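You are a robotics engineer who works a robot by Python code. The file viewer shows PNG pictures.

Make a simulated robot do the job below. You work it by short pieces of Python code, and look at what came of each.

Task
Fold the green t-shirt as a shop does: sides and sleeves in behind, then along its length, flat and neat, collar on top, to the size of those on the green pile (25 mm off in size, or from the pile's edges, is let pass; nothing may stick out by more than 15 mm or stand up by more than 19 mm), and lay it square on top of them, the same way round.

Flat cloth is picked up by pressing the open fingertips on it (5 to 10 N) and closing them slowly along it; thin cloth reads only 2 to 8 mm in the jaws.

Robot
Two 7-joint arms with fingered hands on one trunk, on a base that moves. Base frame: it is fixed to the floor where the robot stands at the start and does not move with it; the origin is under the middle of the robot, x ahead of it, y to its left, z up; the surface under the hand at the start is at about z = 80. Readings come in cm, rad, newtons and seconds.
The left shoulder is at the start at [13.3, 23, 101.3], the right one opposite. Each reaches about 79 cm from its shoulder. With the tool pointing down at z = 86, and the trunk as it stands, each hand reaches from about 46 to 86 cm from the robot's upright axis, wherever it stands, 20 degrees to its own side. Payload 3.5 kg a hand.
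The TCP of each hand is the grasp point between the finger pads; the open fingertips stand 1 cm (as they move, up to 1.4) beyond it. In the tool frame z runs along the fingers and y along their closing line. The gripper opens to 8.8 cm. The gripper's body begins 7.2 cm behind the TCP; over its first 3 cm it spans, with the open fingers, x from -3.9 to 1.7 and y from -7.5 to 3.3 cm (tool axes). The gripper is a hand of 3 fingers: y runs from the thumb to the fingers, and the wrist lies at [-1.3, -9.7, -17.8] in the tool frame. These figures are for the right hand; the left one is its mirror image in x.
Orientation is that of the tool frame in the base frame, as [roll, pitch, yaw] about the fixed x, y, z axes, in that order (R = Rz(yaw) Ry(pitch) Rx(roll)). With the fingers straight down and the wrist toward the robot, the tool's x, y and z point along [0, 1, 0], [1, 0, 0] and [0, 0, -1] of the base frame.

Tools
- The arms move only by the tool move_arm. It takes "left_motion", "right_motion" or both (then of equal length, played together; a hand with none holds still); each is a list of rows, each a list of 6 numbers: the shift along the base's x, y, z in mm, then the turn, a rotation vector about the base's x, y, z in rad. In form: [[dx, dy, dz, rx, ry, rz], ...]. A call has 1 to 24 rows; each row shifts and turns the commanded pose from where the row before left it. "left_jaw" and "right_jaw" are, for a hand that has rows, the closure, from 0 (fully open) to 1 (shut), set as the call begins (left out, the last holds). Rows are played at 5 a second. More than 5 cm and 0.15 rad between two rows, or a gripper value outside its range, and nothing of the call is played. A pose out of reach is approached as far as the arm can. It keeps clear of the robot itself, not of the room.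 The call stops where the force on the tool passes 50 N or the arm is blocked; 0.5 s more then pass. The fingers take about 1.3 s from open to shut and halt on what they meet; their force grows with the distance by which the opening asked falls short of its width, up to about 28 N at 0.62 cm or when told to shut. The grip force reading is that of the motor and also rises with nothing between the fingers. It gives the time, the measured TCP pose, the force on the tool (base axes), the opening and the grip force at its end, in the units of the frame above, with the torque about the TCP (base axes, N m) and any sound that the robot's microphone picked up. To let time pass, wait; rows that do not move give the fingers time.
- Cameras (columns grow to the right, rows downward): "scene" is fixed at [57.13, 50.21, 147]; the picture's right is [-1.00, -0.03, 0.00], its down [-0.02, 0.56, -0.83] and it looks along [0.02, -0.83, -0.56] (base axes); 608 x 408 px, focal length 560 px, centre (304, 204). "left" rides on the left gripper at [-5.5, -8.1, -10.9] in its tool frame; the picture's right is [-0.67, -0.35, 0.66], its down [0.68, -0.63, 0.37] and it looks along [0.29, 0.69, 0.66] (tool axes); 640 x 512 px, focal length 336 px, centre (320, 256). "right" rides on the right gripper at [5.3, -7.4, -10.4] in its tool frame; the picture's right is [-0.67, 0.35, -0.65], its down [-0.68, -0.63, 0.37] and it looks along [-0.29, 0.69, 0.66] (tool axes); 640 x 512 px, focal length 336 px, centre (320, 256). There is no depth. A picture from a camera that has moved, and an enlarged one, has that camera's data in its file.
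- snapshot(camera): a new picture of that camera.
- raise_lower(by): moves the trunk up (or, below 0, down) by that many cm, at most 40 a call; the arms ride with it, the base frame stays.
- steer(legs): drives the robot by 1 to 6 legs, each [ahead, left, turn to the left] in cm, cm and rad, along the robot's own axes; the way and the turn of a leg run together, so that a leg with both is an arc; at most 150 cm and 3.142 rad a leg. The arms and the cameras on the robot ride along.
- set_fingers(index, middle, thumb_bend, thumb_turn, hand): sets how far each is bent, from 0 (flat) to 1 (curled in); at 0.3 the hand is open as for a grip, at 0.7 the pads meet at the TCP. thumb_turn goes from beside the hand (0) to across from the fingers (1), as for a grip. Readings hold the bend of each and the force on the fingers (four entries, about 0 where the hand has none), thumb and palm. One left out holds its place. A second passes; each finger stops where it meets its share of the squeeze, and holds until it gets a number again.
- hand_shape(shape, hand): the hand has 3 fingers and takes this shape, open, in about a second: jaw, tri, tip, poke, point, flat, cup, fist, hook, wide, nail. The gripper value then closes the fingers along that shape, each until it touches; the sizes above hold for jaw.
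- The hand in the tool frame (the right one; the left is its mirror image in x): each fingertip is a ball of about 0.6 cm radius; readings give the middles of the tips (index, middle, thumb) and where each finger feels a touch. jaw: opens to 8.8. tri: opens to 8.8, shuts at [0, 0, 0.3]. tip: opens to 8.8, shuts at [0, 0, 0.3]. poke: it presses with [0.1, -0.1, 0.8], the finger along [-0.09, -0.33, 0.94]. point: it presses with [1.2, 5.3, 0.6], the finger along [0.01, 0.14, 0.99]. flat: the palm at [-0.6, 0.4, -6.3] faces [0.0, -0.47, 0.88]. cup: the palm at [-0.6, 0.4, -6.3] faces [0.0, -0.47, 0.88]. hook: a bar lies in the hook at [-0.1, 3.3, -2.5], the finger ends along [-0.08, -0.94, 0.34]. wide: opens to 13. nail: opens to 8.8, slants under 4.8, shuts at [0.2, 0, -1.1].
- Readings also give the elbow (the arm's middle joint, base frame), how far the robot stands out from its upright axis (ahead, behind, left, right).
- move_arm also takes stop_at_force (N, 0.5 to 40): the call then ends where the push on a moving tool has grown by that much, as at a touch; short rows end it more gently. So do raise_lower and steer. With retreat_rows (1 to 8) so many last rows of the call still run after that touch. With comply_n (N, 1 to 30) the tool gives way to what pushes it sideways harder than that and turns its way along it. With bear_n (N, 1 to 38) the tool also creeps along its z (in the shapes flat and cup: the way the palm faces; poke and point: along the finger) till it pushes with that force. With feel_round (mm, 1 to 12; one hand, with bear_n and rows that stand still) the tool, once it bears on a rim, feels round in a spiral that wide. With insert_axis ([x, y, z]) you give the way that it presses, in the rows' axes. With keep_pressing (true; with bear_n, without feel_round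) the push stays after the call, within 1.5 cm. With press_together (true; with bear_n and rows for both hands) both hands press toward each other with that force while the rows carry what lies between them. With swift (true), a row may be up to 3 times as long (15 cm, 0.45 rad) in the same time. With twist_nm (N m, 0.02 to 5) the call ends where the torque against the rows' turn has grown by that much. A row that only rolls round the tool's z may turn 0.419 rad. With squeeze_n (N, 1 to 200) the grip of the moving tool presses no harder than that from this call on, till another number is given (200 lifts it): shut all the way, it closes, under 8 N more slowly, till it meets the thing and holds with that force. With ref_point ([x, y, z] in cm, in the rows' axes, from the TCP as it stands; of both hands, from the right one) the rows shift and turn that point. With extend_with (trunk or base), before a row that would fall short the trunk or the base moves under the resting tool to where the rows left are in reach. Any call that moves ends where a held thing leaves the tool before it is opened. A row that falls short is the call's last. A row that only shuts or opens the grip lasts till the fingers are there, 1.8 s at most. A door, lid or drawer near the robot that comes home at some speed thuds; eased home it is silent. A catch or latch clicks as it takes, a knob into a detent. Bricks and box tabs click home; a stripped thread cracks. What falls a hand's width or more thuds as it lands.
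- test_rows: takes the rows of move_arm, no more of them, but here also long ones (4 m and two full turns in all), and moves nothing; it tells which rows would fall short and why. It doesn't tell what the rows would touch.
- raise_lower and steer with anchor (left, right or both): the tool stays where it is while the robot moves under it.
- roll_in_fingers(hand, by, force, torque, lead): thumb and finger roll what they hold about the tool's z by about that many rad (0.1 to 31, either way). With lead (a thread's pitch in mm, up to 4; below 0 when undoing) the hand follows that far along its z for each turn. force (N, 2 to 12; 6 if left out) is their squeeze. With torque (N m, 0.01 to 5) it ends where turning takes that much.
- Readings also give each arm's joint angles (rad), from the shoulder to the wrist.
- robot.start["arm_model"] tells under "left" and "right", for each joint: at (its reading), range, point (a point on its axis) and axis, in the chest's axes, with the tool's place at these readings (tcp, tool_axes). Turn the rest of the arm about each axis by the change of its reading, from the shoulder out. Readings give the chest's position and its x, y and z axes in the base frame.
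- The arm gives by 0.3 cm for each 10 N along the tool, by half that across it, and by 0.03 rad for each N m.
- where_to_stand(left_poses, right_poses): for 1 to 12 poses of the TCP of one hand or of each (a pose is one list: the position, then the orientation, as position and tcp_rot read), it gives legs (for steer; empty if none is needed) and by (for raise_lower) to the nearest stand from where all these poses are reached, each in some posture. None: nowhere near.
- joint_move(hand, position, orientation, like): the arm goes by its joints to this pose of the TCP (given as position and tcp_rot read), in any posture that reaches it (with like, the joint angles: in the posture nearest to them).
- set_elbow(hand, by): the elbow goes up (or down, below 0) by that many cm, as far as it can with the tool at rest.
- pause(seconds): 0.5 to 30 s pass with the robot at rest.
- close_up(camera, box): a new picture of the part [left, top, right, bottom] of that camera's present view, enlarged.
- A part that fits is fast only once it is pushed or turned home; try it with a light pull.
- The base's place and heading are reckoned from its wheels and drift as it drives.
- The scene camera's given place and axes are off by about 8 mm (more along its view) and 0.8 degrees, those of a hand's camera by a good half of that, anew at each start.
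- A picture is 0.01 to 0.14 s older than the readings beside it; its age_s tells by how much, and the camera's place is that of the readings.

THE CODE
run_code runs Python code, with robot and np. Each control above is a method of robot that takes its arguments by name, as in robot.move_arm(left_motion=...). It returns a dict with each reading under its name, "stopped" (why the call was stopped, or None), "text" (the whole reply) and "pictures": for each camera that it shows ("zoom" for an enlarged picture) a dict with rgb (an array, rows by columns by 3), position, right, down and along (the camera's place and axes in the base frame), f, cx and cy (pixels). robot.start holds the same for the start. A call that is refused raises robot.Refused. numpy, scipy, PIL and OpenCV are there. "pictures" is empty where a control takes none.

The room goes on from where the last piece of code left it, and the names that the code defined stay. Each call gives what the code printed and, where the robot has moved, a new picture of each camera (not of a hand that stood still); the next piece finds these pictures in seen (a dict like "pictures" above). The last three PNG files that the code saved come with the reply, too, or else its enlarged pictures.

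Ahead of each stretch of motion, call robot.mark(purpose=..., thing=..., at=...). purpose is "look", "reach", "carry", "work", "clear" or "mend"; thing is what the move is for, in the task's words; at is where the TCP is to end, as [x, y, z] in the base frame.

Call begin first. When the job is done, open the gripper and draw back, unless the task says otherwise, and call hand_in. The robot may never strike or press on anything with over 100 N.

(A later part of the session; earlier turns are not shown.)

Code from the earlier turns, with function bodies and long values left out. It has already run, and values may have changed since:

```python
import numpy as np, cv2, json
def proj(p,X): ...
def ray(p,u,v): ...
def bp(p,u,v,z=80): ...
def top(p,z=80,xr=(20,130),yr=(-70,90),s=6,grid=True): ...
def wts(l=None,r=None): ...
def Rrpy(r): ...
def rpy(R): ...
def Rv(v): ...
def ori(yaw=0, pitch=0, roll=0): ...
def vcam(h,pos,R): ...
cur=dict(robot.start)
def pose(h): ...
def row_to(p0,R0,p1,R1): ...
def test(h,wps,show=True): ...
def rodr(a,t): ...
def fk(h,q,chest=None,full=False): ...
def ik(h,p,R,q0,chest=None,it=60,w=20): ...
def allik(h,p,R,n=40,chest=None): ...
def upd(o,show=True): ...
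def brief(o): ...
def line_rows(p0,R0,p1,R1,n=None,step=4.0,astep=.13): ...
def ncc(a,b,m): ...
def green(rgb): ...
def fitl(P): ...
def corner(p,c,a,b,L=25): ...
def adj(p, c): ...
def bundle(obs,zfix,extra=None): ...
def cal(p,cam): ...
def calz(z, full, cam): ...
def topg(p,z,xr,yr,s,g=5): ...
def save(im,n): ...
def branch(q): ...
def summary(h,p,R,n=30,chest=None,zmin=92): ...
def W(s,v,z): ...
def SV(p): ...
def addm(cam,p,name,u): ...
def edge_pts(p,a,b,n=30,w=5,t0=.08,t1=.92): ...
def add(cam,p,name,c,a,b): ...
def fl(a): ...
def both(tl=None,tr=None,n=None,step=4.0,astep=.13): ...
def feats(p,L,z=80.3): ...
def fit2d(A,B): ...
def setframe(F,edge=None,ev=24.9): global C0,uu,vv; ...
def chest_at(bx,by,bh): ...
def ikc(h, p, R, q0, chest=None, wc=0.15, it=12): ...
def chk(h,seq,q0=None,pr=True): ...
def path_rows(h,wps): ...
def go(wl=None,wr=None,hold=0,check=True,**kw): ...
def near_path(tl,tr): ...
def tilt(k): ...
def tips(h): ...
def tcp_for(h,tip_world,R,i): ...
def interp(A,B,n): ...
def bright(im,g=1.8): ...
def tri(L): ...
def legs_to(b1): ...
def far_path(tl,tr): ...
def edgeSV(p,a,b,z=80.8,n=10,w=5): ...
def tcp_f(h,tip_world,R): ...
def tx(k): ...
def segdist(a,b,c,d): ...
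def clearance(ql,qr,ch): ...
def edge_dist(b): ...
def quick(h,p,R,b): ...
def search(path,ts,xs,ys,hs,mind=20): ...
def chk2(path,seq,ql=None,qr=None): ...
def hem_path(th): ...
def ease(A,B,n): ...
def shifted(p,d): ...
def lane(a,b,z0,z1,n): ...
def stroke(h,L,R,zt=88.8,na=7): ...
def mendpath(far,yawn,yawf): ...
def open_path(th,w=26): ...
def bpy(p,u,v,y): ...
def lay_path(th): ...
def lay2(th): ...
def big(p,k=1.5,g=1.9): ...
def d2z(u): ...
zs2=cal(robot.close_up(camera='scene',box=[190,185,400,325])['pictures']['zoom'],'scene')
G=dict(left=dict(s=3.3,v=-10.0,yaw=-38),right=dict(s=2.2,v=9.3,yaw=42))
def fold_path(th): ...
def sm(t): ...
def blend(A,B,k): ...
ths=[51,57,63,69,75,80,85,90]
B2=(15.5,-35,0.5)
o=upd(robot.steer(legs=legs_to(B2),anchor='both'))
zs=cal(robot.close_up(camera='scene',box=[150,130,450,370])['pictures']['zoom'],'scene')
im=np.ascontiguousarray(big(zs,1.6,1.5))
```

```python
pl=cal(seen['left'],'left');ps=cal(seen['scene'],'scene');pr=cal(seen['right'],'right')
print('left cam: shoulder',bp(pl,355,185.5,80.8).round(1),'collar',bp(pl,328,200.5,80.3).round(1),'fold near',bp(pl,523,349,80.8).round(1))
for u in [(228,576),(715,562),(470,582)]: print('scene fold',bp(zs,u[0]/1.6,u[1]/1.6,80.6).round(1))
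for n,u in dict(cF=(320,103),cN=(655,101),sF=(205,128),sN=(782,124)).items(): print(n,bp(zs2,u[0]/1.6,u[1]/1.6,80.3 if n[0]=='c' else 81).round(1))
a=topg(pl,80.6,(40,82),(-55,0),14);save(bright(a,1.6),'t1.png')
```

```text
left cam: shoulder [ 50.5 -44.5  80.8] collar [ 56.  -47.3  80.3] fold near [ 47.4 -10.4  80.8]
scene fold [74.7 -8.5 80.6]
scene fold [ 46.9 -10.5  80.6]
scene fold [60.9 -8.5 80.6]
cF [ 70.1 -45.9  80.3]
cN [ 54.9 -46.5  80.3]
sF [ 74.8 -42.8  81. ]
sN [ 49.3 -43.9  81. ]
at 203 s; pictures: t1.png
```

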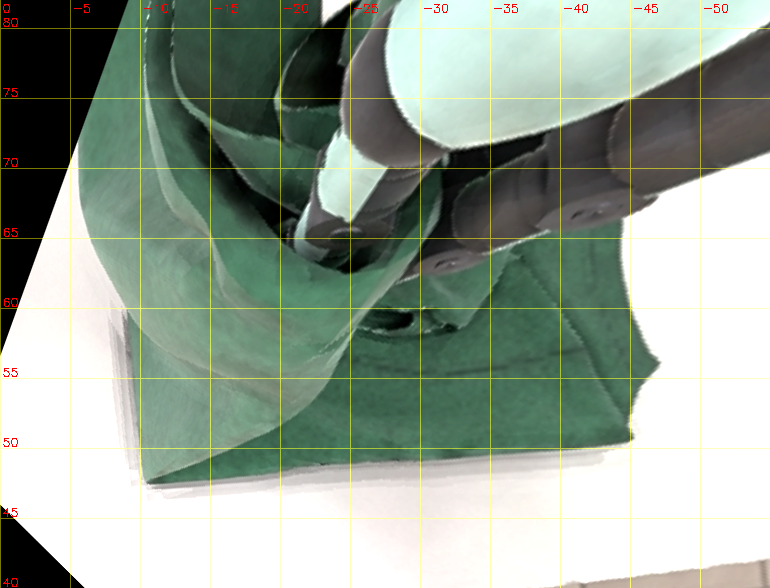

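```python
YAW=3.0
C0=np.array([59.5,22.0]);vv=np.array([np.cos(np.radians(YAW)),np.sin(np.radians(YAW))]);uu=np.array([vv[1],-vv[0]]);u3=np.r_[uu,0];v3=np.r_[vv,0]
S90={h:SV(pose(h)[0]) for h in('left','right')};print(S90)
END=dict(left=(61.0,-10.7),right=(62.4,10.4))
def fold2(th):
    a=np.radians(th);c=np.cos(a)
    z=81.3+28*(0.6*np.sin(a)+0.4*(1-np.sqrt(c*c+.01)+.005))+1.6*np.clip((th-120)/60,0,1)
    k=np.clip((th-90)/25,0,1);kk=np.clip((th-80)/90,0,1);out={}
    for h,sg in(('left',-1),('right',1)):
        s=S90[h][0]-(END[h][0]-S90[h][0])*c;v=S90[h][1]+(END[h][1]-S90[h][1])*k
        out[h]=(W(s,v,z),tx(25*kk)@ori(YAW+sg*90))
    return out
robot.mark(purpose='work',thing='green t-shirt: fold along its length',at=fl(fold2(180)['left'][0]))
ths=[94,99,104,109,114,119,124,129,134,139,144,149]
o=go(wl=[fold2(t)['left'] for t in ths],wr=[fold2(t)['right'] for t in ths])
zs=cal(robot.close_up(camera='scene',box=[160,140,440,364])['pictures']['zoom'],'scene');save(big(zs,1.6,1.5),'zs.png')
```

```text
{'left': array([ 31.04672877, -10.42915303]), 'right': array([31.17688708,  9.25100598])}
t 206.4 stopped None base [15.05, -34.36, 0.503]
  left [51.89, -35.26, 92.36] [-2.807, 0.003, 0.053] F [1.0, -3.9, 0.0] gap 0.0 grip 15.0 q [1.733, 0.073, -1.267, 1.473, 2.035, -1.524, 0.148]
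  right [72.99, -35.42, 92.28] [2.81, 0.0, -3.091] F [0.2, 1.9, -0.8] gap 0.0 grip 14.8 q [0.899, 1.513, -0.939, 1.73, 2.7, -0.817, -1.007]
at 206 s; pictures: scene, right, left, zs.png
```

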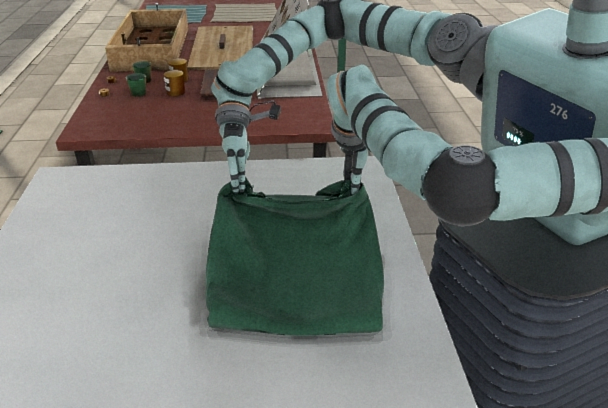

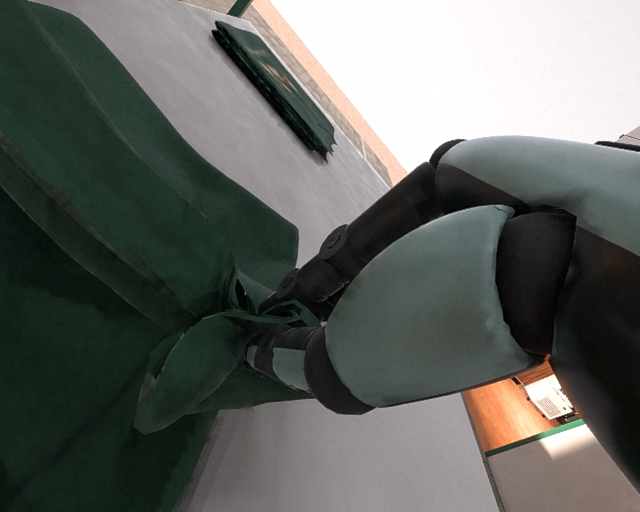

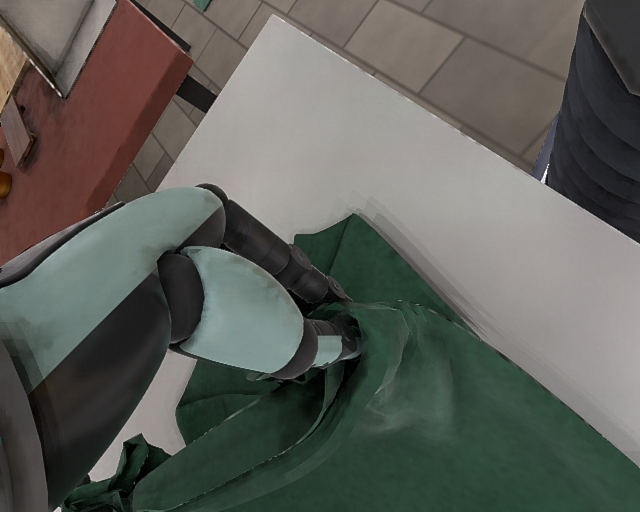

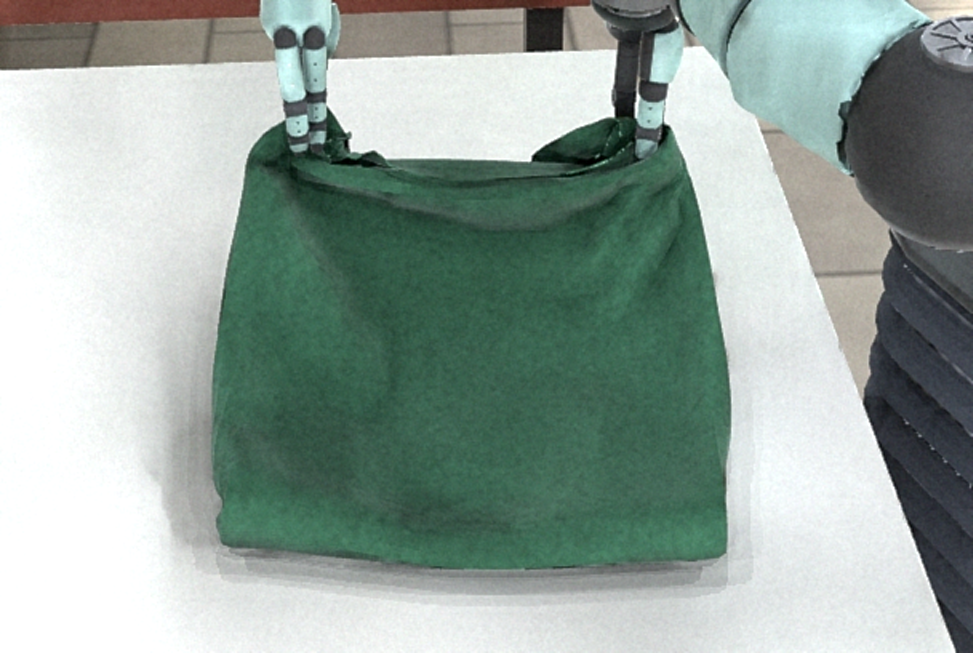

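```python
pl=cal(seen['left'],'left');ps=cal(seen['scene'],'scene');pr=cal(seen['right'],'right')
for u in [(222,545),(300,555),(400,566),(500,569),(620,564),(724,555)]: 
    X=bp(zs,u[0]/1.6,u[1]/1.6,80.7)+[.2,-.4,0];print('scene fold',X.round(1),SV(X).round(1))
for n,u,z in [('shoulder',(355,213),80.8),('collar',(294,235),80.3),('collarF',(175,410),80.3)]:
    X=bp(pl,*u,z);print(n,X.round(1),SV(X).round(1))
a=topg(pl,80.6,(40,82),(-55,0),14);b=topg(ps,80.8,(40,82),(-55,0),14);save(bright(np.hstack([a,b]),1.6),'t1.png')
```

```text
scene fold [ 74.7 -11.9  80.7] [34.6 13.4]
scene fold [ 70.4 -11.3  80.7] [33.8  9.1]
scene fold [ 64.9 -10.7  80.7] [32.9  3.7]
scene fold [ 59.5 -10.7  80.7] [32.6 -1.7]
scene fold [ 53.  -11.2  80.7] [32.9 -8.2]
scene fold [ 47.4 -12.1  80.7] [ 33.4 -13.9]
shoulder [ 50.3 -44.5  80.8] [ 65.9 -12.6]
collar [ 56.1 -47.4  80.3] [69.1 -7. ]
collarF [ 78.5 -42.3  80.3] [65.2 15.6]
at 206 s; pictures: t1.png
```

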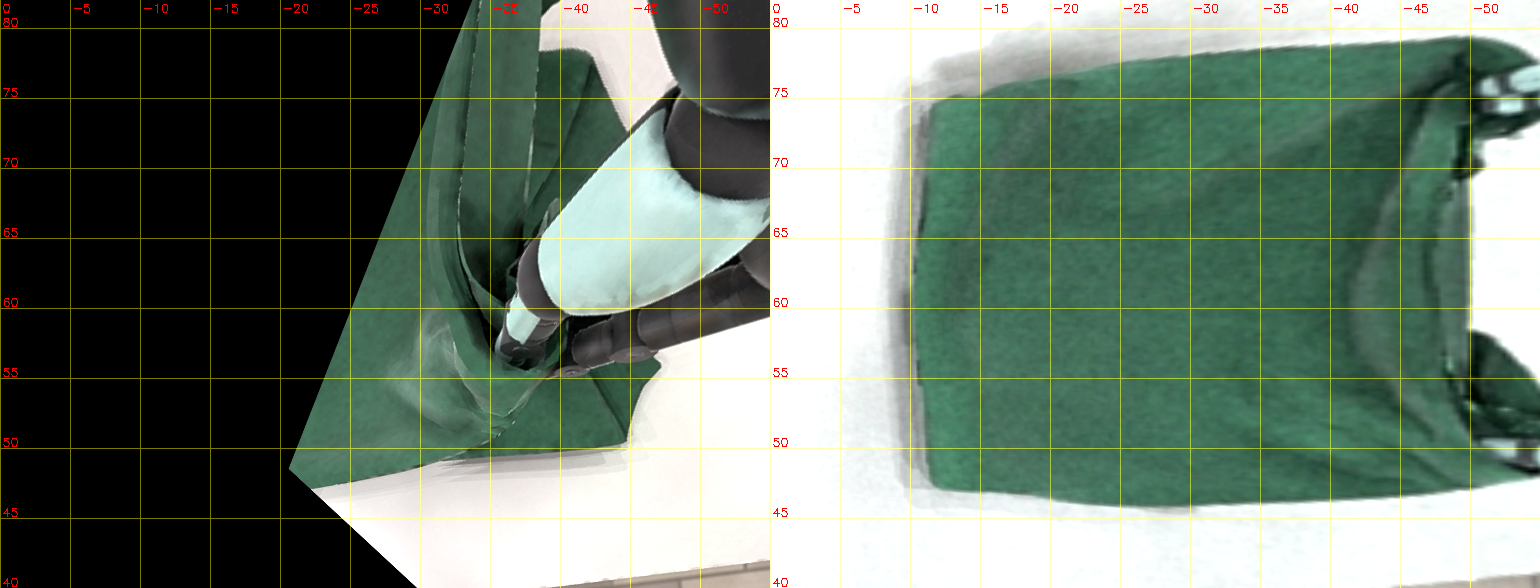

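```python
END=dict(left=(61.4,-10.8),right=(63.1,10.4))
def lay2(h_,side):
    s0,v0=SV(pose(side)[0]);h0=pose(side)[0][2]-83.0
    f=lambda h:(np.sqrt(h*h+8*h)-4*np.arccosh(1+h/4))
    s=END[side][0]-(END[side][0]-s0)*f(h_)/f(h0)
    sg=-1 if side=='left' else 1
    return (W(s,END[side][1],83.0+h_),tx(19.2+(28-19.2)*(1-h_/h0))@ori(YAW+sg*90))
hs=[8,6.5,5,3.6,2.3,1.2,.5,0]
o=go(wl=[lay2(h,'left') for h in hs],wr=[lay2(h,'right') for h in hs],hold=1)
zs=cal(robot.close_up(camera='scene',box=[180,160,420,352])['pictures']['zoom'],'scene');save(big(zs,1.6,1.5),'zs.png')
ps=cal(robot.snapshot(camera='scene')['pictures']['scene'],'scene')
save(bright(topg(ps,81.3,(40,82),(-55,0),16),1.6),'t1.png')
```

```text
t 209.3 stopped None base [15.05, -34.36, 0.503]
  left [51.95, -39.85, 83.0] [-2.65, 0.0, 0.054] F [1.0, -2.3, 0.9] gap 0.0 grip 15.3 q [1.646, -0.237, -1.382, 1.131, 1.88, -1.555, 0.122]
  right [73.12, -40.39, 83.01] [2.649, 0.002, -3.087] F [0.8, 1.5, 1.1] gap 0.0 grip 14.6 q [0.344, 1.185, -0.358, 1.501, 2.662, -1.091, -1.199]
at 209 s; pictures: scene, right, left, zs.png, t1.png
```

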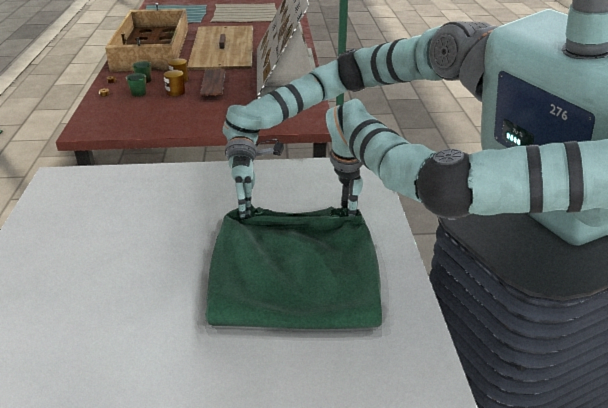

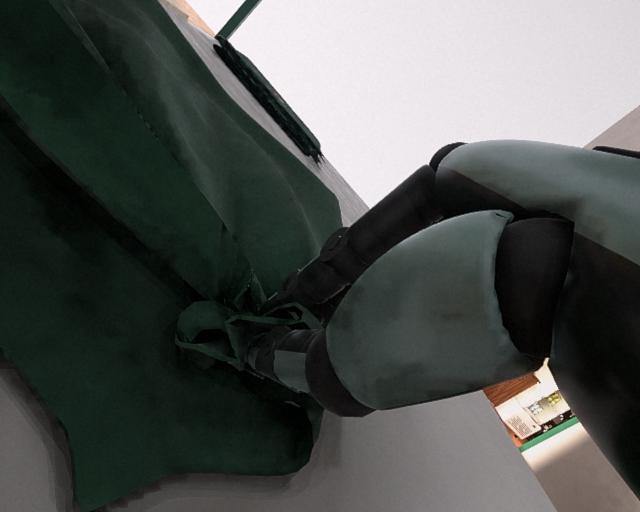

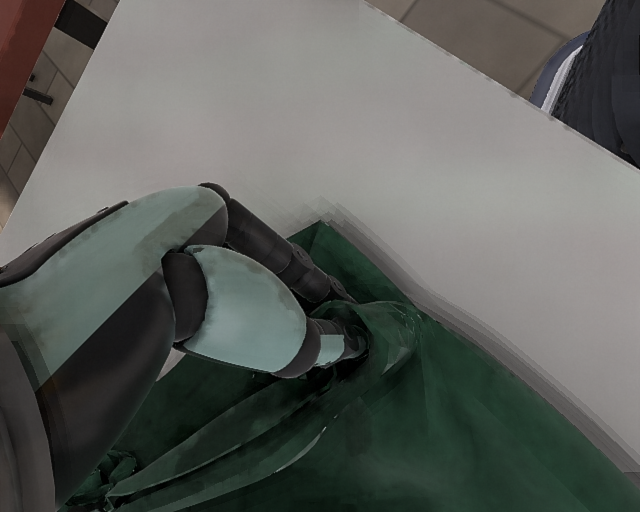

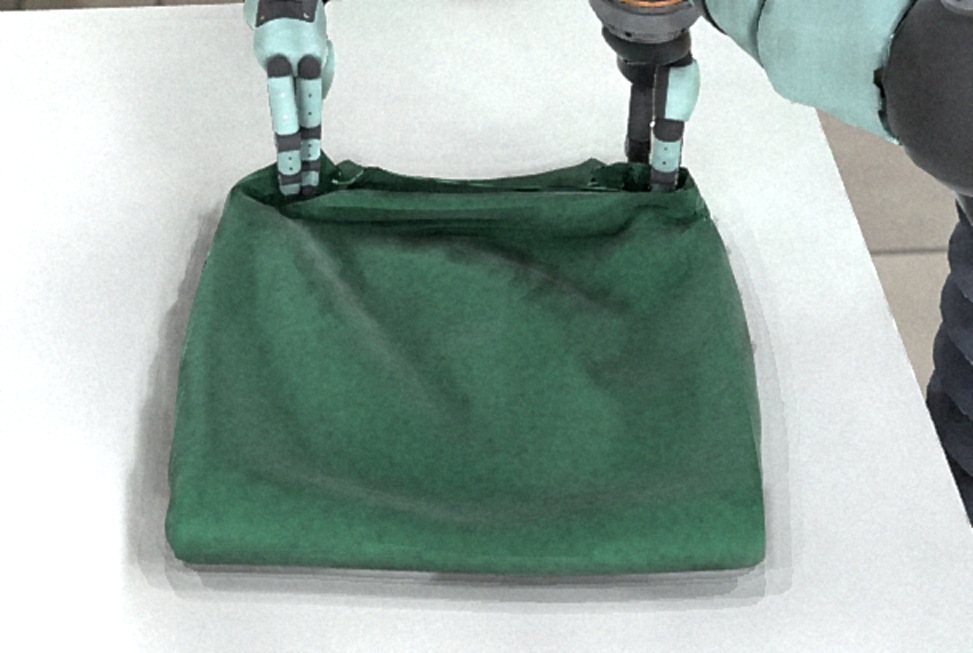

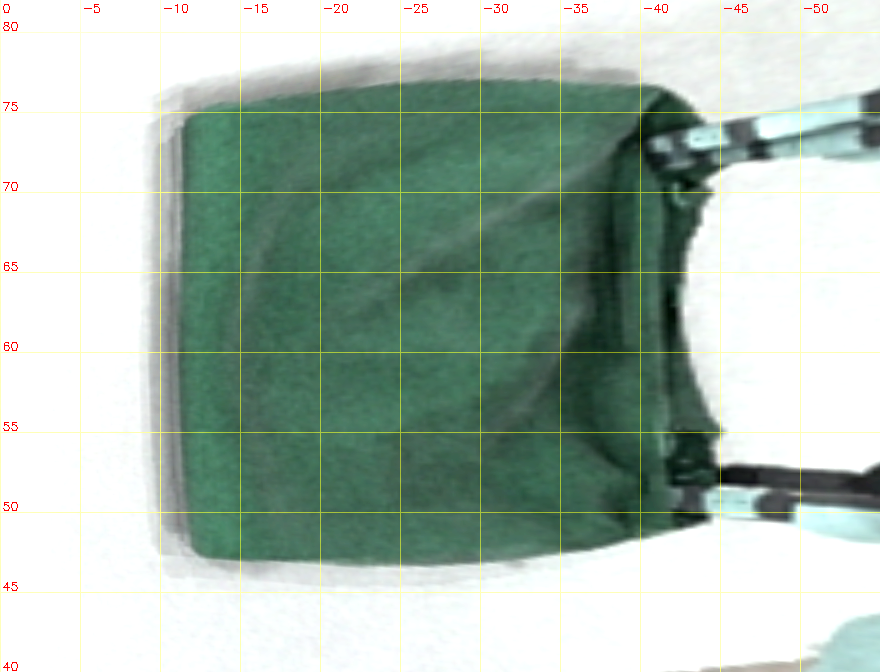

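```python
robot.mark(purpose='clear',thing='green t-shirt: hem corners',at=fl(pose('left')[0]+[0,-5,5]))
def rel(h,ds,dz,tl):
    sg=-1 if h=='left' else 1
    return (pose(h)[0]+u3*ds+[0,0,dz],tx(tl)@ori(YAW+sg*90))
st=[(.4,.2,26),(.9,.4,23),(1.4,.55,20),(2.0,.7,18),(3.2,.9,16),(4.4,1.4,14),(5.2,3,10),(5.2,5.5,5)]
o=go(wl=[rel('left',*a) for a in st],wr=[rel('right',*a) for a in st],left_jaw=.68,right_jaw=.68)
zs=cal(robot.close_up(camera='scene',box=[180,160,420,352])['pictures']['zoom'],'scene');save(big(zs,1.6,1.5),'zs.png')
ps=cal(robot.snapshot(camera='scene')['pictures']['scene'],'scene')
save(bright(topg(ps,81.3,(40,82),(-55,0),16),1.6),'t1.png')
```

```text
t 212.0 stopped None base [15.05, -34.36, 0.503]
  left [52.14, -44.95, 88.49] [-3.056, 0.0, 0.051] F [2.9, -2.7, -0.6] gap 2.96 grip 0.1 q [1.829, -0.084, -1.475, 1.3, 2.054, -0.963, -0.122]
  right [73.36, -45.5, 88.5] [3.051, -0.002, -3.091] F [0.3, 1.8, -1.7] gap 2.91 grip 0.0 q [0.461, 1.499, -0.447, 1.681, 2.452, -1.148, -0.782]
at 212 s; pictures: scene, right, left, zs.png, t1.png
```

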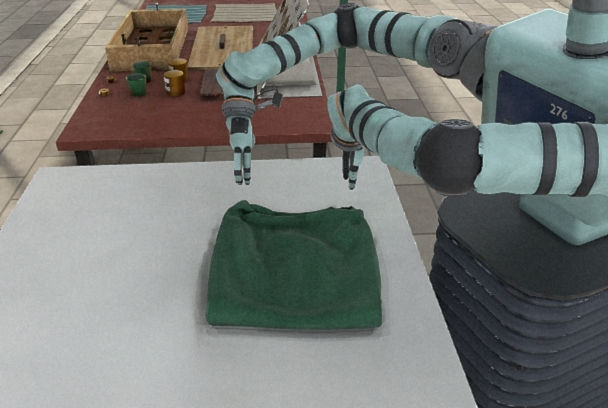

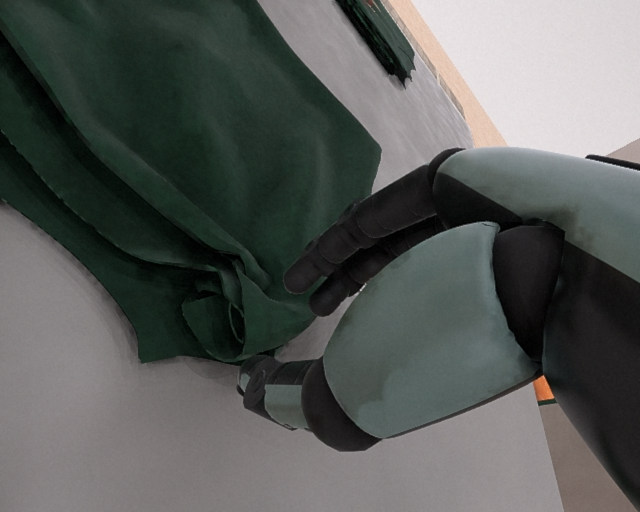

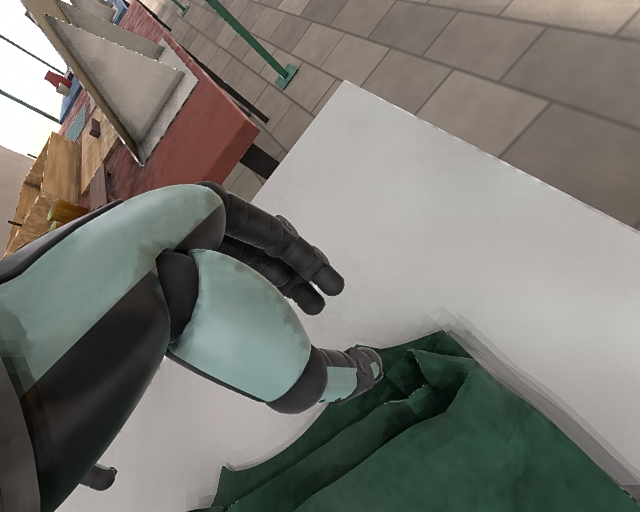

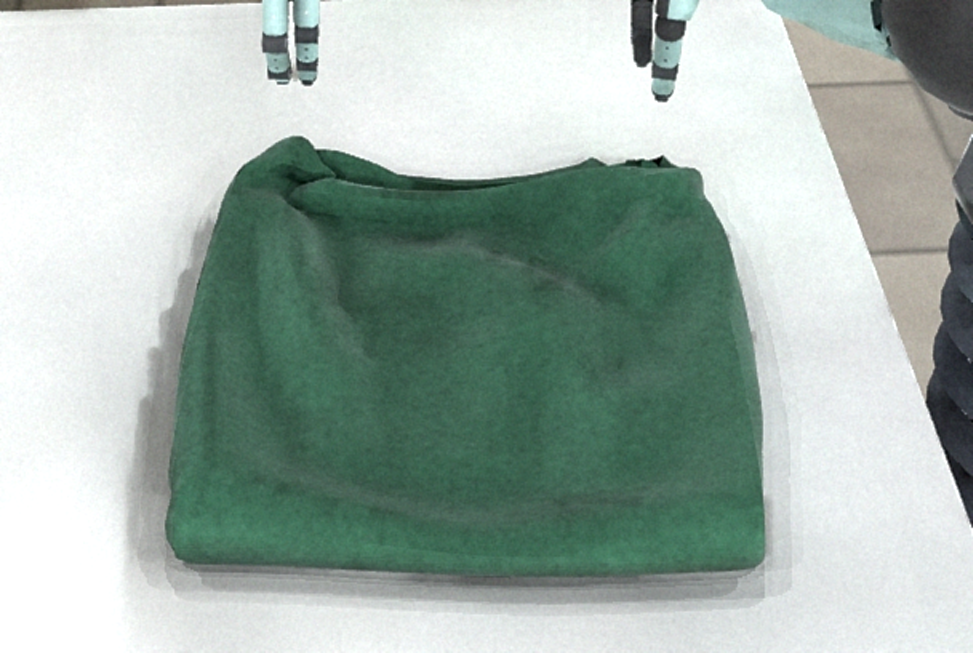

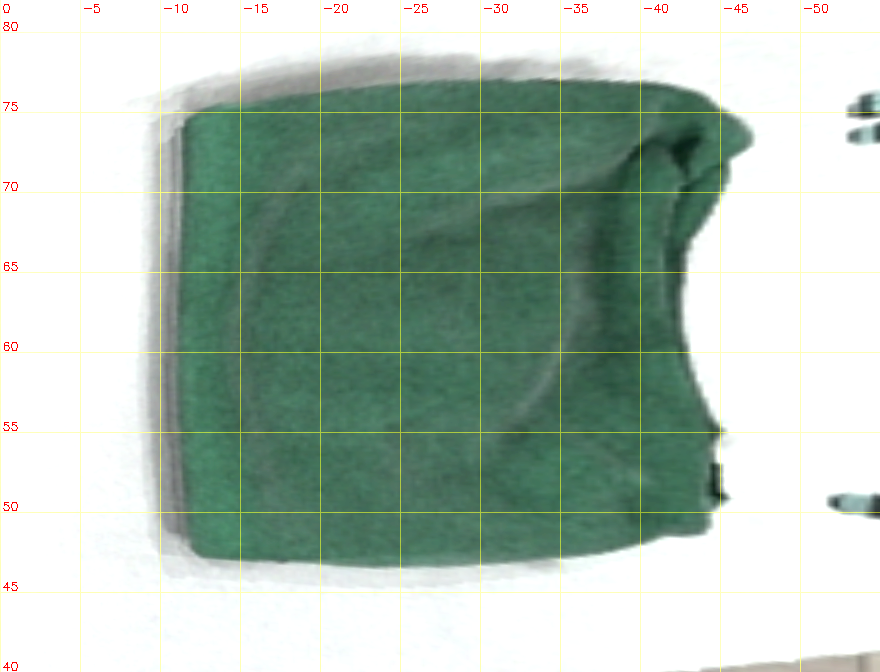

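```python
zl=cal(robot.close_up(camera='left',box=[340,300,560,476])['pictures']['zoom'],'left');save(big(zl,1.5,2.3),'zl.png')
zr=cal(robot.close_up(camera='right',box=[120,200,360,392])['pictures']['zoom'],'right');save(big(zr,1.5,2.6),'zr.png')
pl=cal(seen['left'],'left');pr=cal(seen['right'],'right')
a=topg(pl,81.3,(40,82),(-55,-5),13);b=topg(pr,81.3,(40,82),(-55,-5),13);save(bright(np.hstack([a,b]),2),'t1.png')
print(pl['position'],pr['position'])
```

```text
[ 46.4663935  -38.21937469 100.09016599] [ 68.69154802 -52.70783761  97.23199755]
at 212 s; pictures: zl.png, zr.png, t1.png
```

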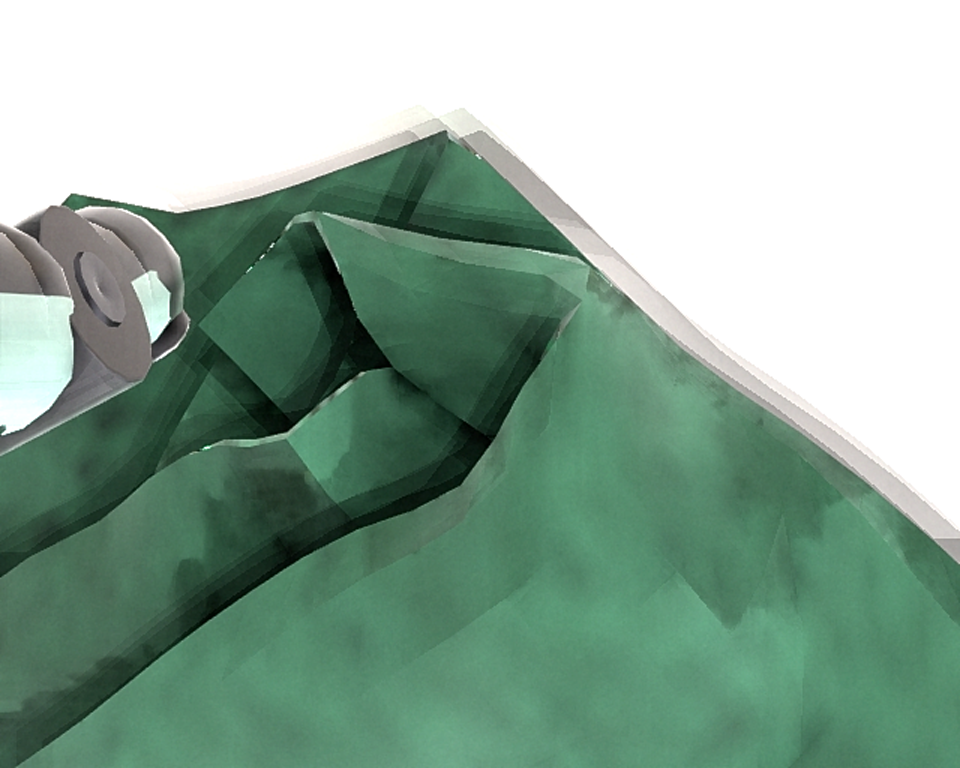

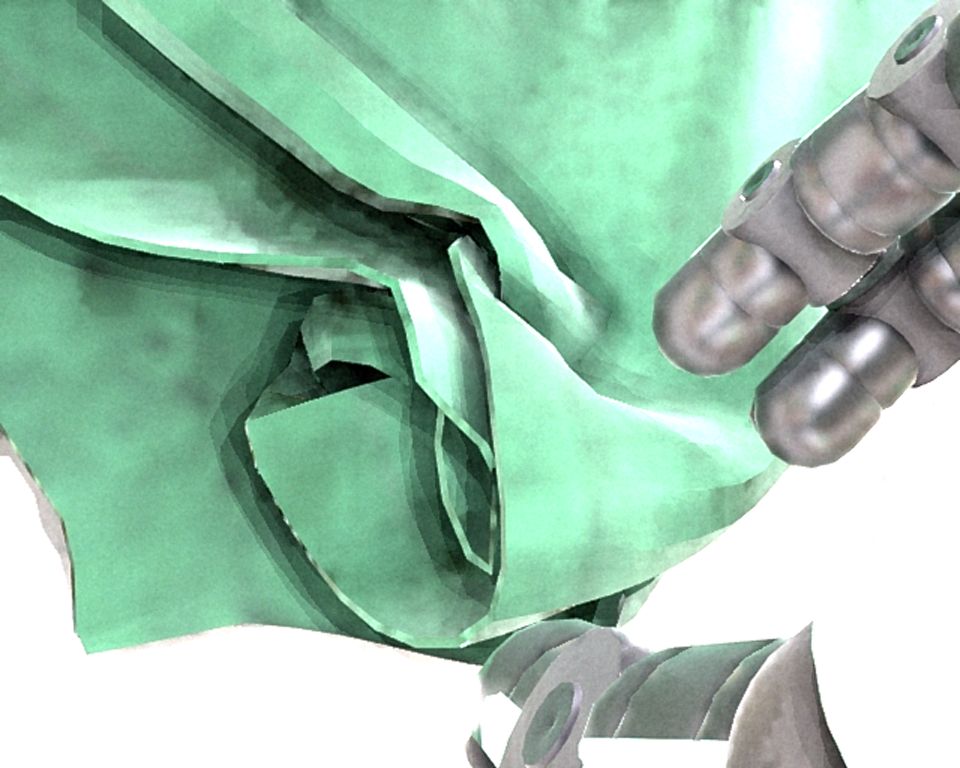

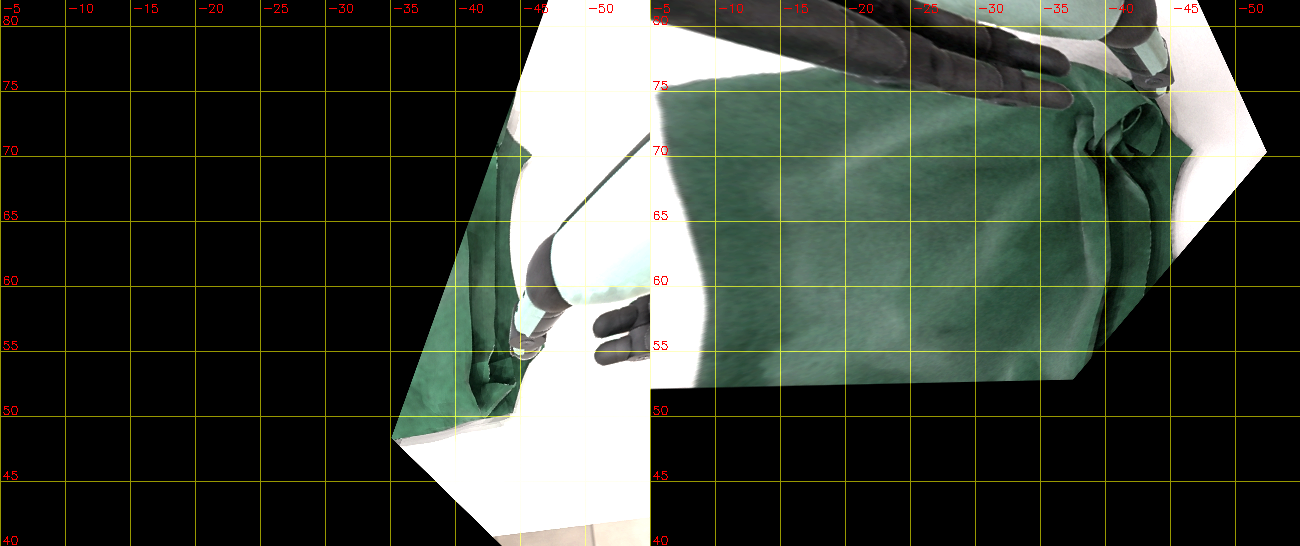

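```python
YF=91.3
vf=np.array([np.cos(np.radians(YF-90)),np.sin(np.radians(YF-90)),0]);nf=np.array([-vf[1],vf[0],0])
FC=np.array([61.4,-12.1,0])
def grab(z,back=2.0,pit=-8,hw=9.1,yaw=YF):
    return dict(left=(FC-vf*hw-nf*back+[0,0,z],ori(yaw,pit)),right=(FC+vf*hw-nf*back+[0,0,z],ori(yaw,pit)))
def approach(k):
    T=grab(87,0.8);out={}
    for h in('left','right'):
        p0,R0=pose(h);y0=-87 if h=='left' else 93
        p_=p0+(T[h][0]-p0)*k;p_[2]+=1.5*np.sin(np.pi*k)
        out[h]=(p_,ori(y0+(YF-y0)*k,(-5 if h=='left' else 5)*(1-k)-8*k))
    return out
for B in [tuple(cur['robot x, y, heading']),(15.5,-42,.7)]:
    print(B)
    seq=[(approach(k),B) for k in(.1,.2,.3,.4,.5,.6,.7,.8,.9,1)]+[(grab(81.6,.8),B),(grab(90,3,0),B),(grab(100,4,3),B),(grab(110,5,8),B),(grab(119,6,12),B)]
    _=chk2(None,seq)
```

```text
(15.05, -34.36, 0.503)
 [ 15.05 -34.36   0.5 ] L err 0.0 m 0.45 [ 1.8  0.  -1.5  1.5  1.8 -0.9  0.4] ez 114 | R err 0.0 m 0.58 [ 0.5  1.4 -0.4  1.7  2.3 -1.2 -0.6] ez 107 | clear 21
 [ 15.05 -34.36   0.5 ] L err 0.0 m 0.54 [ 1.9  0.1 -1.5  1.7  1.5 -1.   0.9] ez 115 | R err 0.0 m 0.70 [ 0.6  1.3 -0.4  1.7  2.2 -1.3 -0.4] ez 105 | clear 21
 [ 15.05 -34.36   0.5 ] L err 0.0 m 0.61 [ 1.8  0.2 -1.5  1.8  1.4 -1.2  1.4] ez 115 | R err 0.0 m 0.79 [ 0.7  1.2 -0.5  1.7  2.1 -1.3 -0.3] ez 104 | clear 20
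 [ 15.05 -34.36   0.5 ] L err 0.0 m 0.65 [ 1.8  0.2 -1.5  1.9  1.4 -1.4  1.8] ez 115 | R err 0.0 m 0.80 [ 0.8  1.1 -0.5  1.7  2.  -1.4 -0.2] ez 104 | clear 20
 [ 15.05 -34.36   0.5 ] L err 0.0 m 0.61 [ 1.8  0.3 -1.5  1.9  1.5 -1.6  2.1] ez 114 | R err 0.0 m 0.83 [ 0.9  1.1 -0.6  1.7  1.9 -1.4 -0.1] ez 103 | clear 20
 [ 15.05 -34.36   0.5 ] L err 0.0 m 0.54 [ 1.8  0.3 -1.5  1.9  1.6 -1.8  2.5] ez 115 | R err 0.0 m 0.88 [ 1.   1.  -0.7  1.6  1.9 -1.4 -0. ] ez 103 | clear 19
 [ 15.05 -34.36   0.5 ] L err 0.0 m 0.26 [ 1.9  0.3 -1.7  1.9  1.7 -1.7  2.7] ez 119 | R err 0.0 m 0.94 [ 1.   0.9 -0.7  1.6  1.8 -1.4  0. ] ez 103 | clear 19
 [ 15.05 -34.36   0.5 ] L err 0.0 m 0.19 [ 2.4  0.2 -2.1  1.8  1.9 -1.2  2.8] ez 129 | R err 0.0 m 1.03 [ 1.1  0.8 -0.8  1.5  1.8 -1.4  0.1] ez 103 | clear 19
 [ 15.05 -34.36   0.5 ] L err 0.0 m 0.21 [ 2.5  0.1 -2.3  1.8  2.2 -1.   2.8] ez 130 | R err 0.0 m 1.10 [ 1.2  0.7 -0.8  1.4  1.7 -1.4  0.1] ez 103 | clear 18
 [ 15.05 -34.36   0.5 ] L err 0.0 m 0.16 [ 2.5  0.1 -2.4  1.7  2.5 -1.   2.8] ez 129 | R err 0.0 m 1.00 [ 1.2  0.6 -0.8  1.3  1.7 -1.4  0.1] ez 103 | clear 18
 [ 15.05 -34.36   0.5 ] L err 0.0 m 0.10 [ 2.3 -0.  -2.4  1.6  2.4 -0.9  2.9] ez 125 | R err 0.0 m 0.94 [ 1.2  0.5 -0.8  1.2  1.6 -1.3 -0. ] ez 100 | clear 18
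 [ 15.05 -34.36   0.5 ] L err 0.0 m 0.16 [ 2.6 -0.1 -2.4  1.6  2.6 -1.1  2.8] ez 130 | R err 0.0 m 1.07 [ 1.1  0.7 -0.7  1.4  1.7 -1.4  0.1] ez 103 | clear 18
 [ 15.05 -34.36   0.5 ] L err 0.0 m 0.12 [ 2.7  0.1 -2.2  1.6  2.7 -1.5  2.9] ez 136 | R err 0.0 m 0.94 [ 1.3  0.8 -0.7  1.5  1.9 -1.5  0.2] ez 107 | clear 18
 [ 15.05 -34.36   0.5 ] L err 0.6 m 0.03 [ 2.8  0.2 -2.1  1.6  2.8 -1.9  3. ] ez 138 | R err 0.0 m 0.78 [ 1.4  0.9 -0.6  1.5  2.1 -1.6  0.2] ez 112 | clear 18
 [ 15.05 -34.36   0.5 ] L err 2.9 m 0.03 [ 2.9  0.3 -2.   1.5  2.8 -2.1  3. ] ez 141 | R err 0.0 m 0.65 [ 1.6  0.9 -0.5  1.4  2.2 -1.7  0.3] ez 116 | clear 18
(15.5, -42, 0.7)
 [ 15.5 -42.    0.7] L err 0.0 m 0.46 [ 1.8  0.1 -1.5  1.5  1.9 -1.   0.1] ez 112 | R err 0.0 m 0.62 [ 0.3  1.6 -0.3  1.8  2.2 -1.  -0.5] ez 111 | clear 21
 [ 15.5 -42.    0.7] L err 0.0 m 0.56 [ 1.8  0.2 -1.5  1.6  1.6 -1.   0.6] ez 114 | R err 0.0 m 0.66 [ 0.4  1.5 -0.4  1.9  2.1 -1.  -0.3] ez 109 | clear 21
 [ 15.5 -42.    0.7] L err 0.0 m 0.64 [ 1.8  0.2 -1.5  1.8  1.5 -1.1  1.1] ez 114 | R err 0.0 m 0.67 [ 0.6  1.4 -0.4  1.8  2.  -1.1 -0.2] ez 107 | clear 20
 [ 15.5 -42.    0.7] L err 0.0 m 0.68 [ 1.8  0.3 -1.5  1.8  1.4 -1.3  1.5] ez 114 | R err 0.0 m 0.70 [ 0.7  1.3 -0.5  1.8  1.9 -1.2 -0.1] ez 105 | clear 20
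 [ 15.5 -42.    0.7] L err 0.0 m 0.65 [ 1.7  0.3 -1.5  1.9  1.4 -1.5  1.8] ez 113 | R err 0.0 m 0.75 [ 0.8  1.2 -0.6  1.8  1.9 -1.3  0. ] ez 104 | clear 20
 [ 15.5 -42.    0.7] L err 0.0 m 0.65 [ 1.7  0.3 -1.5  1.9  1.5 -1.7  2.1] ez 113 | R err 0.0 m 0.81 [ 0.9  1.1 -0.6  1.7  1.8 -1.3  0.1] ez 104 | clear 19
 [ 15.5 -42.    0.7] L err 0.0 m 0.56 [ 1.7  0.3 -1.5  1.8  1.6 -1.8  2.4] ez 114 | R err 0.0 m 0.89 [ 1.   1.  -0.7  1.6  1.8 -1.4  0.2] ez 103 | clear 19
 [ 15.5 -42.    0.7] L err 0.0 m 0.31 [ 1.8  0.4 -1.6  1.8  1.7 -1.8  2.7] ez 116 | R err 0.0 m 0.99 [ 1.1  0.9 -0.7  1.5  1.7 -1.4  0.2] ez 103 | clear 19
 [ 15.5 -42.    0.7] L err 0.0 m 0.22 [ 2.2  0.3 -2.   1.7  1.9 -1.4  2.8] ez 125 | R err 0.0 m 1.11 [ 1.1  0.8 -0.8  1.4  1.7 -1.4  0.2] ez 103 | clear 18
 [ 15.5 -42.    0.7] L err 0.0 m 0.22 [ 2.3  0.2 -2.2  1.6  2.2 -1.2  2.8] ez 127 | R err 0.0 m 1.08 [ 1.2  0.7 -0.8  1.3  1.7 -1.4  0.2] ez 103 | clear 18
 [ 15.5 -42.    0.7] L err 0.0 m 0.18 [ 2.2  0.1 -2.3  1.5  2.2 -1.1  2.8] ez 122 | R err 0.0 m 1.02 [ 1.1  0.6 -0.8  1.2  1.6 -1.3  0.1] ez 100 | clear 18
 [ 15.5 -42.    0.7] L err 0.0 m 0.19 [ 2.5  0.  -2.3  1.5  2.4 -1.2  2.8] ez 129 | R err 0.0 m 1.05 [ 1.1  0.8 -0.7  1.5  1.7 -1.3  0.2] ez 103 | clear 18
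 [ 15.5 -42.    0.7] L err 0.0 m 0.21 [ 2.6  0.1 -2.2  1.6  2.5 -1.5  2.8] ez 134 | R err 0.0 m 0.97 [ 1.2  0.9 -0.7  1.5  1.8 -1.5  0.3] ez 107 | clear 18
 [ 15.5 -42.    0.7] L err 0.0 m 0.18 [ 2.7  0.2 -2.   1.5  2.7 -1.8  2.8] ez 137 | R err 0.0 m 0.86 [ 1.4  1.  -0.6  1.5  2.  -1.6  0.3] ez 112 | clear 18
 [ 15.5 -42.    0.7] L err 0.0 m 0.05 [ 2.7  0.3 -1.9  1.3  2.8 -2.2  2.9] ez 138 | R err 0.0 m 0.73 [ 1.5  1.  -0.5  1.5  2.1 -1.7  0.4] ez 116 | clear 18
at 212 s; pictures: none, as the robot has not moved
```

```python
for B in [tuple(cur['robot x, y, heading']),(15.5,-44,.8),(16,-48,1.0)]:
    ch=chest_at(*B);print(B,round(edge_dist(B),1))
    for P in (grab(81.6,.8),grab(119,6,12)):
        for h in ('left',):
            sol=allik(h,*P[h],n=60,chest=ch);seenq=[]
            for m,q,el in sol:
                if all(np.abs(q-s_).max()>.6 for s_ in seenq):
                    seenq.append(q);print('  ',h,P[h][0].round(0),'m %.2f'%m,q.round(2),'elbow',el.round(0))
```

```text
(15.05, -34.36, 0.503) 23.5
   left [ 52. -13.  82.] m 0.36 [ 1.68  0.36 -1.68  1.65 -2.5   2.   -1.03] elbow [ 38.   2. 112.]
   left [ 52. -13.  82.] m 0.35 [ 2.16  0.15 -2.21  1.64 -1.69  1.25 -0.7 ] elbow [ 39.  -7. 123.]
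   left [ 52. -13.  82.] m 0.21 [ 1.59  0.36 -1.58  1.65  1.96 -2.15 -2.79] elbow [ 37.   3. 110.]
   left [ 52. -13.  82.] m 0.06 [ 2.4  -0.11 -2.51  1.62  2.5  -0.84  2.79] elbow [ 38. -17. 126.]
   left [ 52. -13.  82.] m 0.03 [ 1.26  0.3  -1.22  1.65  2.11 -2.83 -2.47] elbow [ 34.   3. 100.]
   left [ 52. -18. 119.] m 0.27 [ 2.7   0.29 -1.81  1.34 -2.14  2.58 -1.86] elbow [ 30. -12. 138.]
(15.5, -44, 0.8) 24.1
   left [ 52. -13.  82.] m 0.53 [ 1.8   0.2  -1.79  1.37 -2.33  1.71 -1.26] elbow [ 30.  -6. 114.]
   left [ 52. -13.  82.] m 0.23 [ 2.2  -0.03 -2.34  1.36 -1.48  1.07 -1.06] elbow [ 33. -16. 122.]
   left [ 52. -13.  82.] m 0.21 [ 2.06  0.09 -2.13  1.36  2.05 -1.31  2.79] elbow [ 32. -11. 120.]
   left [ 52. -13.  82.] m 0.18 [ 1.1   0.02 -0.89  1.36  2.28  2.69 -2.41] elbow [ 25. -10.  96.]
   left [ 52. -13.  82.] m 0.18 [ 0.89 -0.21 -0.56  1.35  0.87 -2.69  2.64] elbow [ 24. -17.  92.]
   left [ 52. -13.  82.] m 0.11 [ 0.84 -0.29 -0.48  1.35  1.65  2.61 -2.81] elbow [ 24. -20.  91.]
   left [ 52. -18. 119.] m 0.14 [ 2.7   0.21 -1.83  1.21  2.72 -2.23  2.83] elbow [ 25. -20. 137.]
   left [ 52. -18. 119.] m 0.03 [ 2.46  0.23 -1.48  1.21  2.81 -2.78 -2.97] elbow [ 28. -16. 133.]
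(16, -48, 1.0) 24.0
   left [ 52. -13.  82.] m 0.41 [ 1.77  0.01 -1.72  1.09 -2.38  1.68 -1.52] elbow [ 26. -13. 112.]
   left [ 52. -13.  82.] m 0.37 [ 1.79  0.01 -1.74  1.09  1.79 -1.65  2.64] elbow [ 26. -13. 112.]
   left [ 52. -13.  82.] m 0.34 [ 1.35 -0.06 -1.1   1.08  1.32 -2.19  2.63] elbow [ 23. -14. 101.]
   left [ 52. -13.  82.] m 0.23 [ 1.24 -0.12 -0.93  1.08  2.63  2.28 -2.24] elbow [ 23. -16.  99.]
   left [ 52. -13.  82.] m 0.11 [ 1.07 -0.29 -0.61  1.07  0.71 -2.32  2.34] elbow [ 23. -20.  95.]
   left [ 52. -13.  82.] m 0.03 [ 2.27 -0.3  -2.54  1.07  2.6  -0.95  2.23] elbow [ 30. -23. 120.]
   left [ 52. -13.  82.] m 0.03 [ 2.27 -0.3  -2.54  1.07 -1.04  0.95 -1.41] elbow [ 30. -23. 120.]
   left [ 52. -18. 119.] m 0.39 [ 2.58  0.09 -1.61  1.01 -2.31  2.3  -2.11] elbow [ 24. -23. 134.]
   left [ 52. -18. 119.] m 0.27 [ 2.7   0.07 -1.81  1.01  2.59 -2.09  2.56] elbow [ 23. -25. 135.]
at 212 s; pictures: none, as the robot has not moved
```

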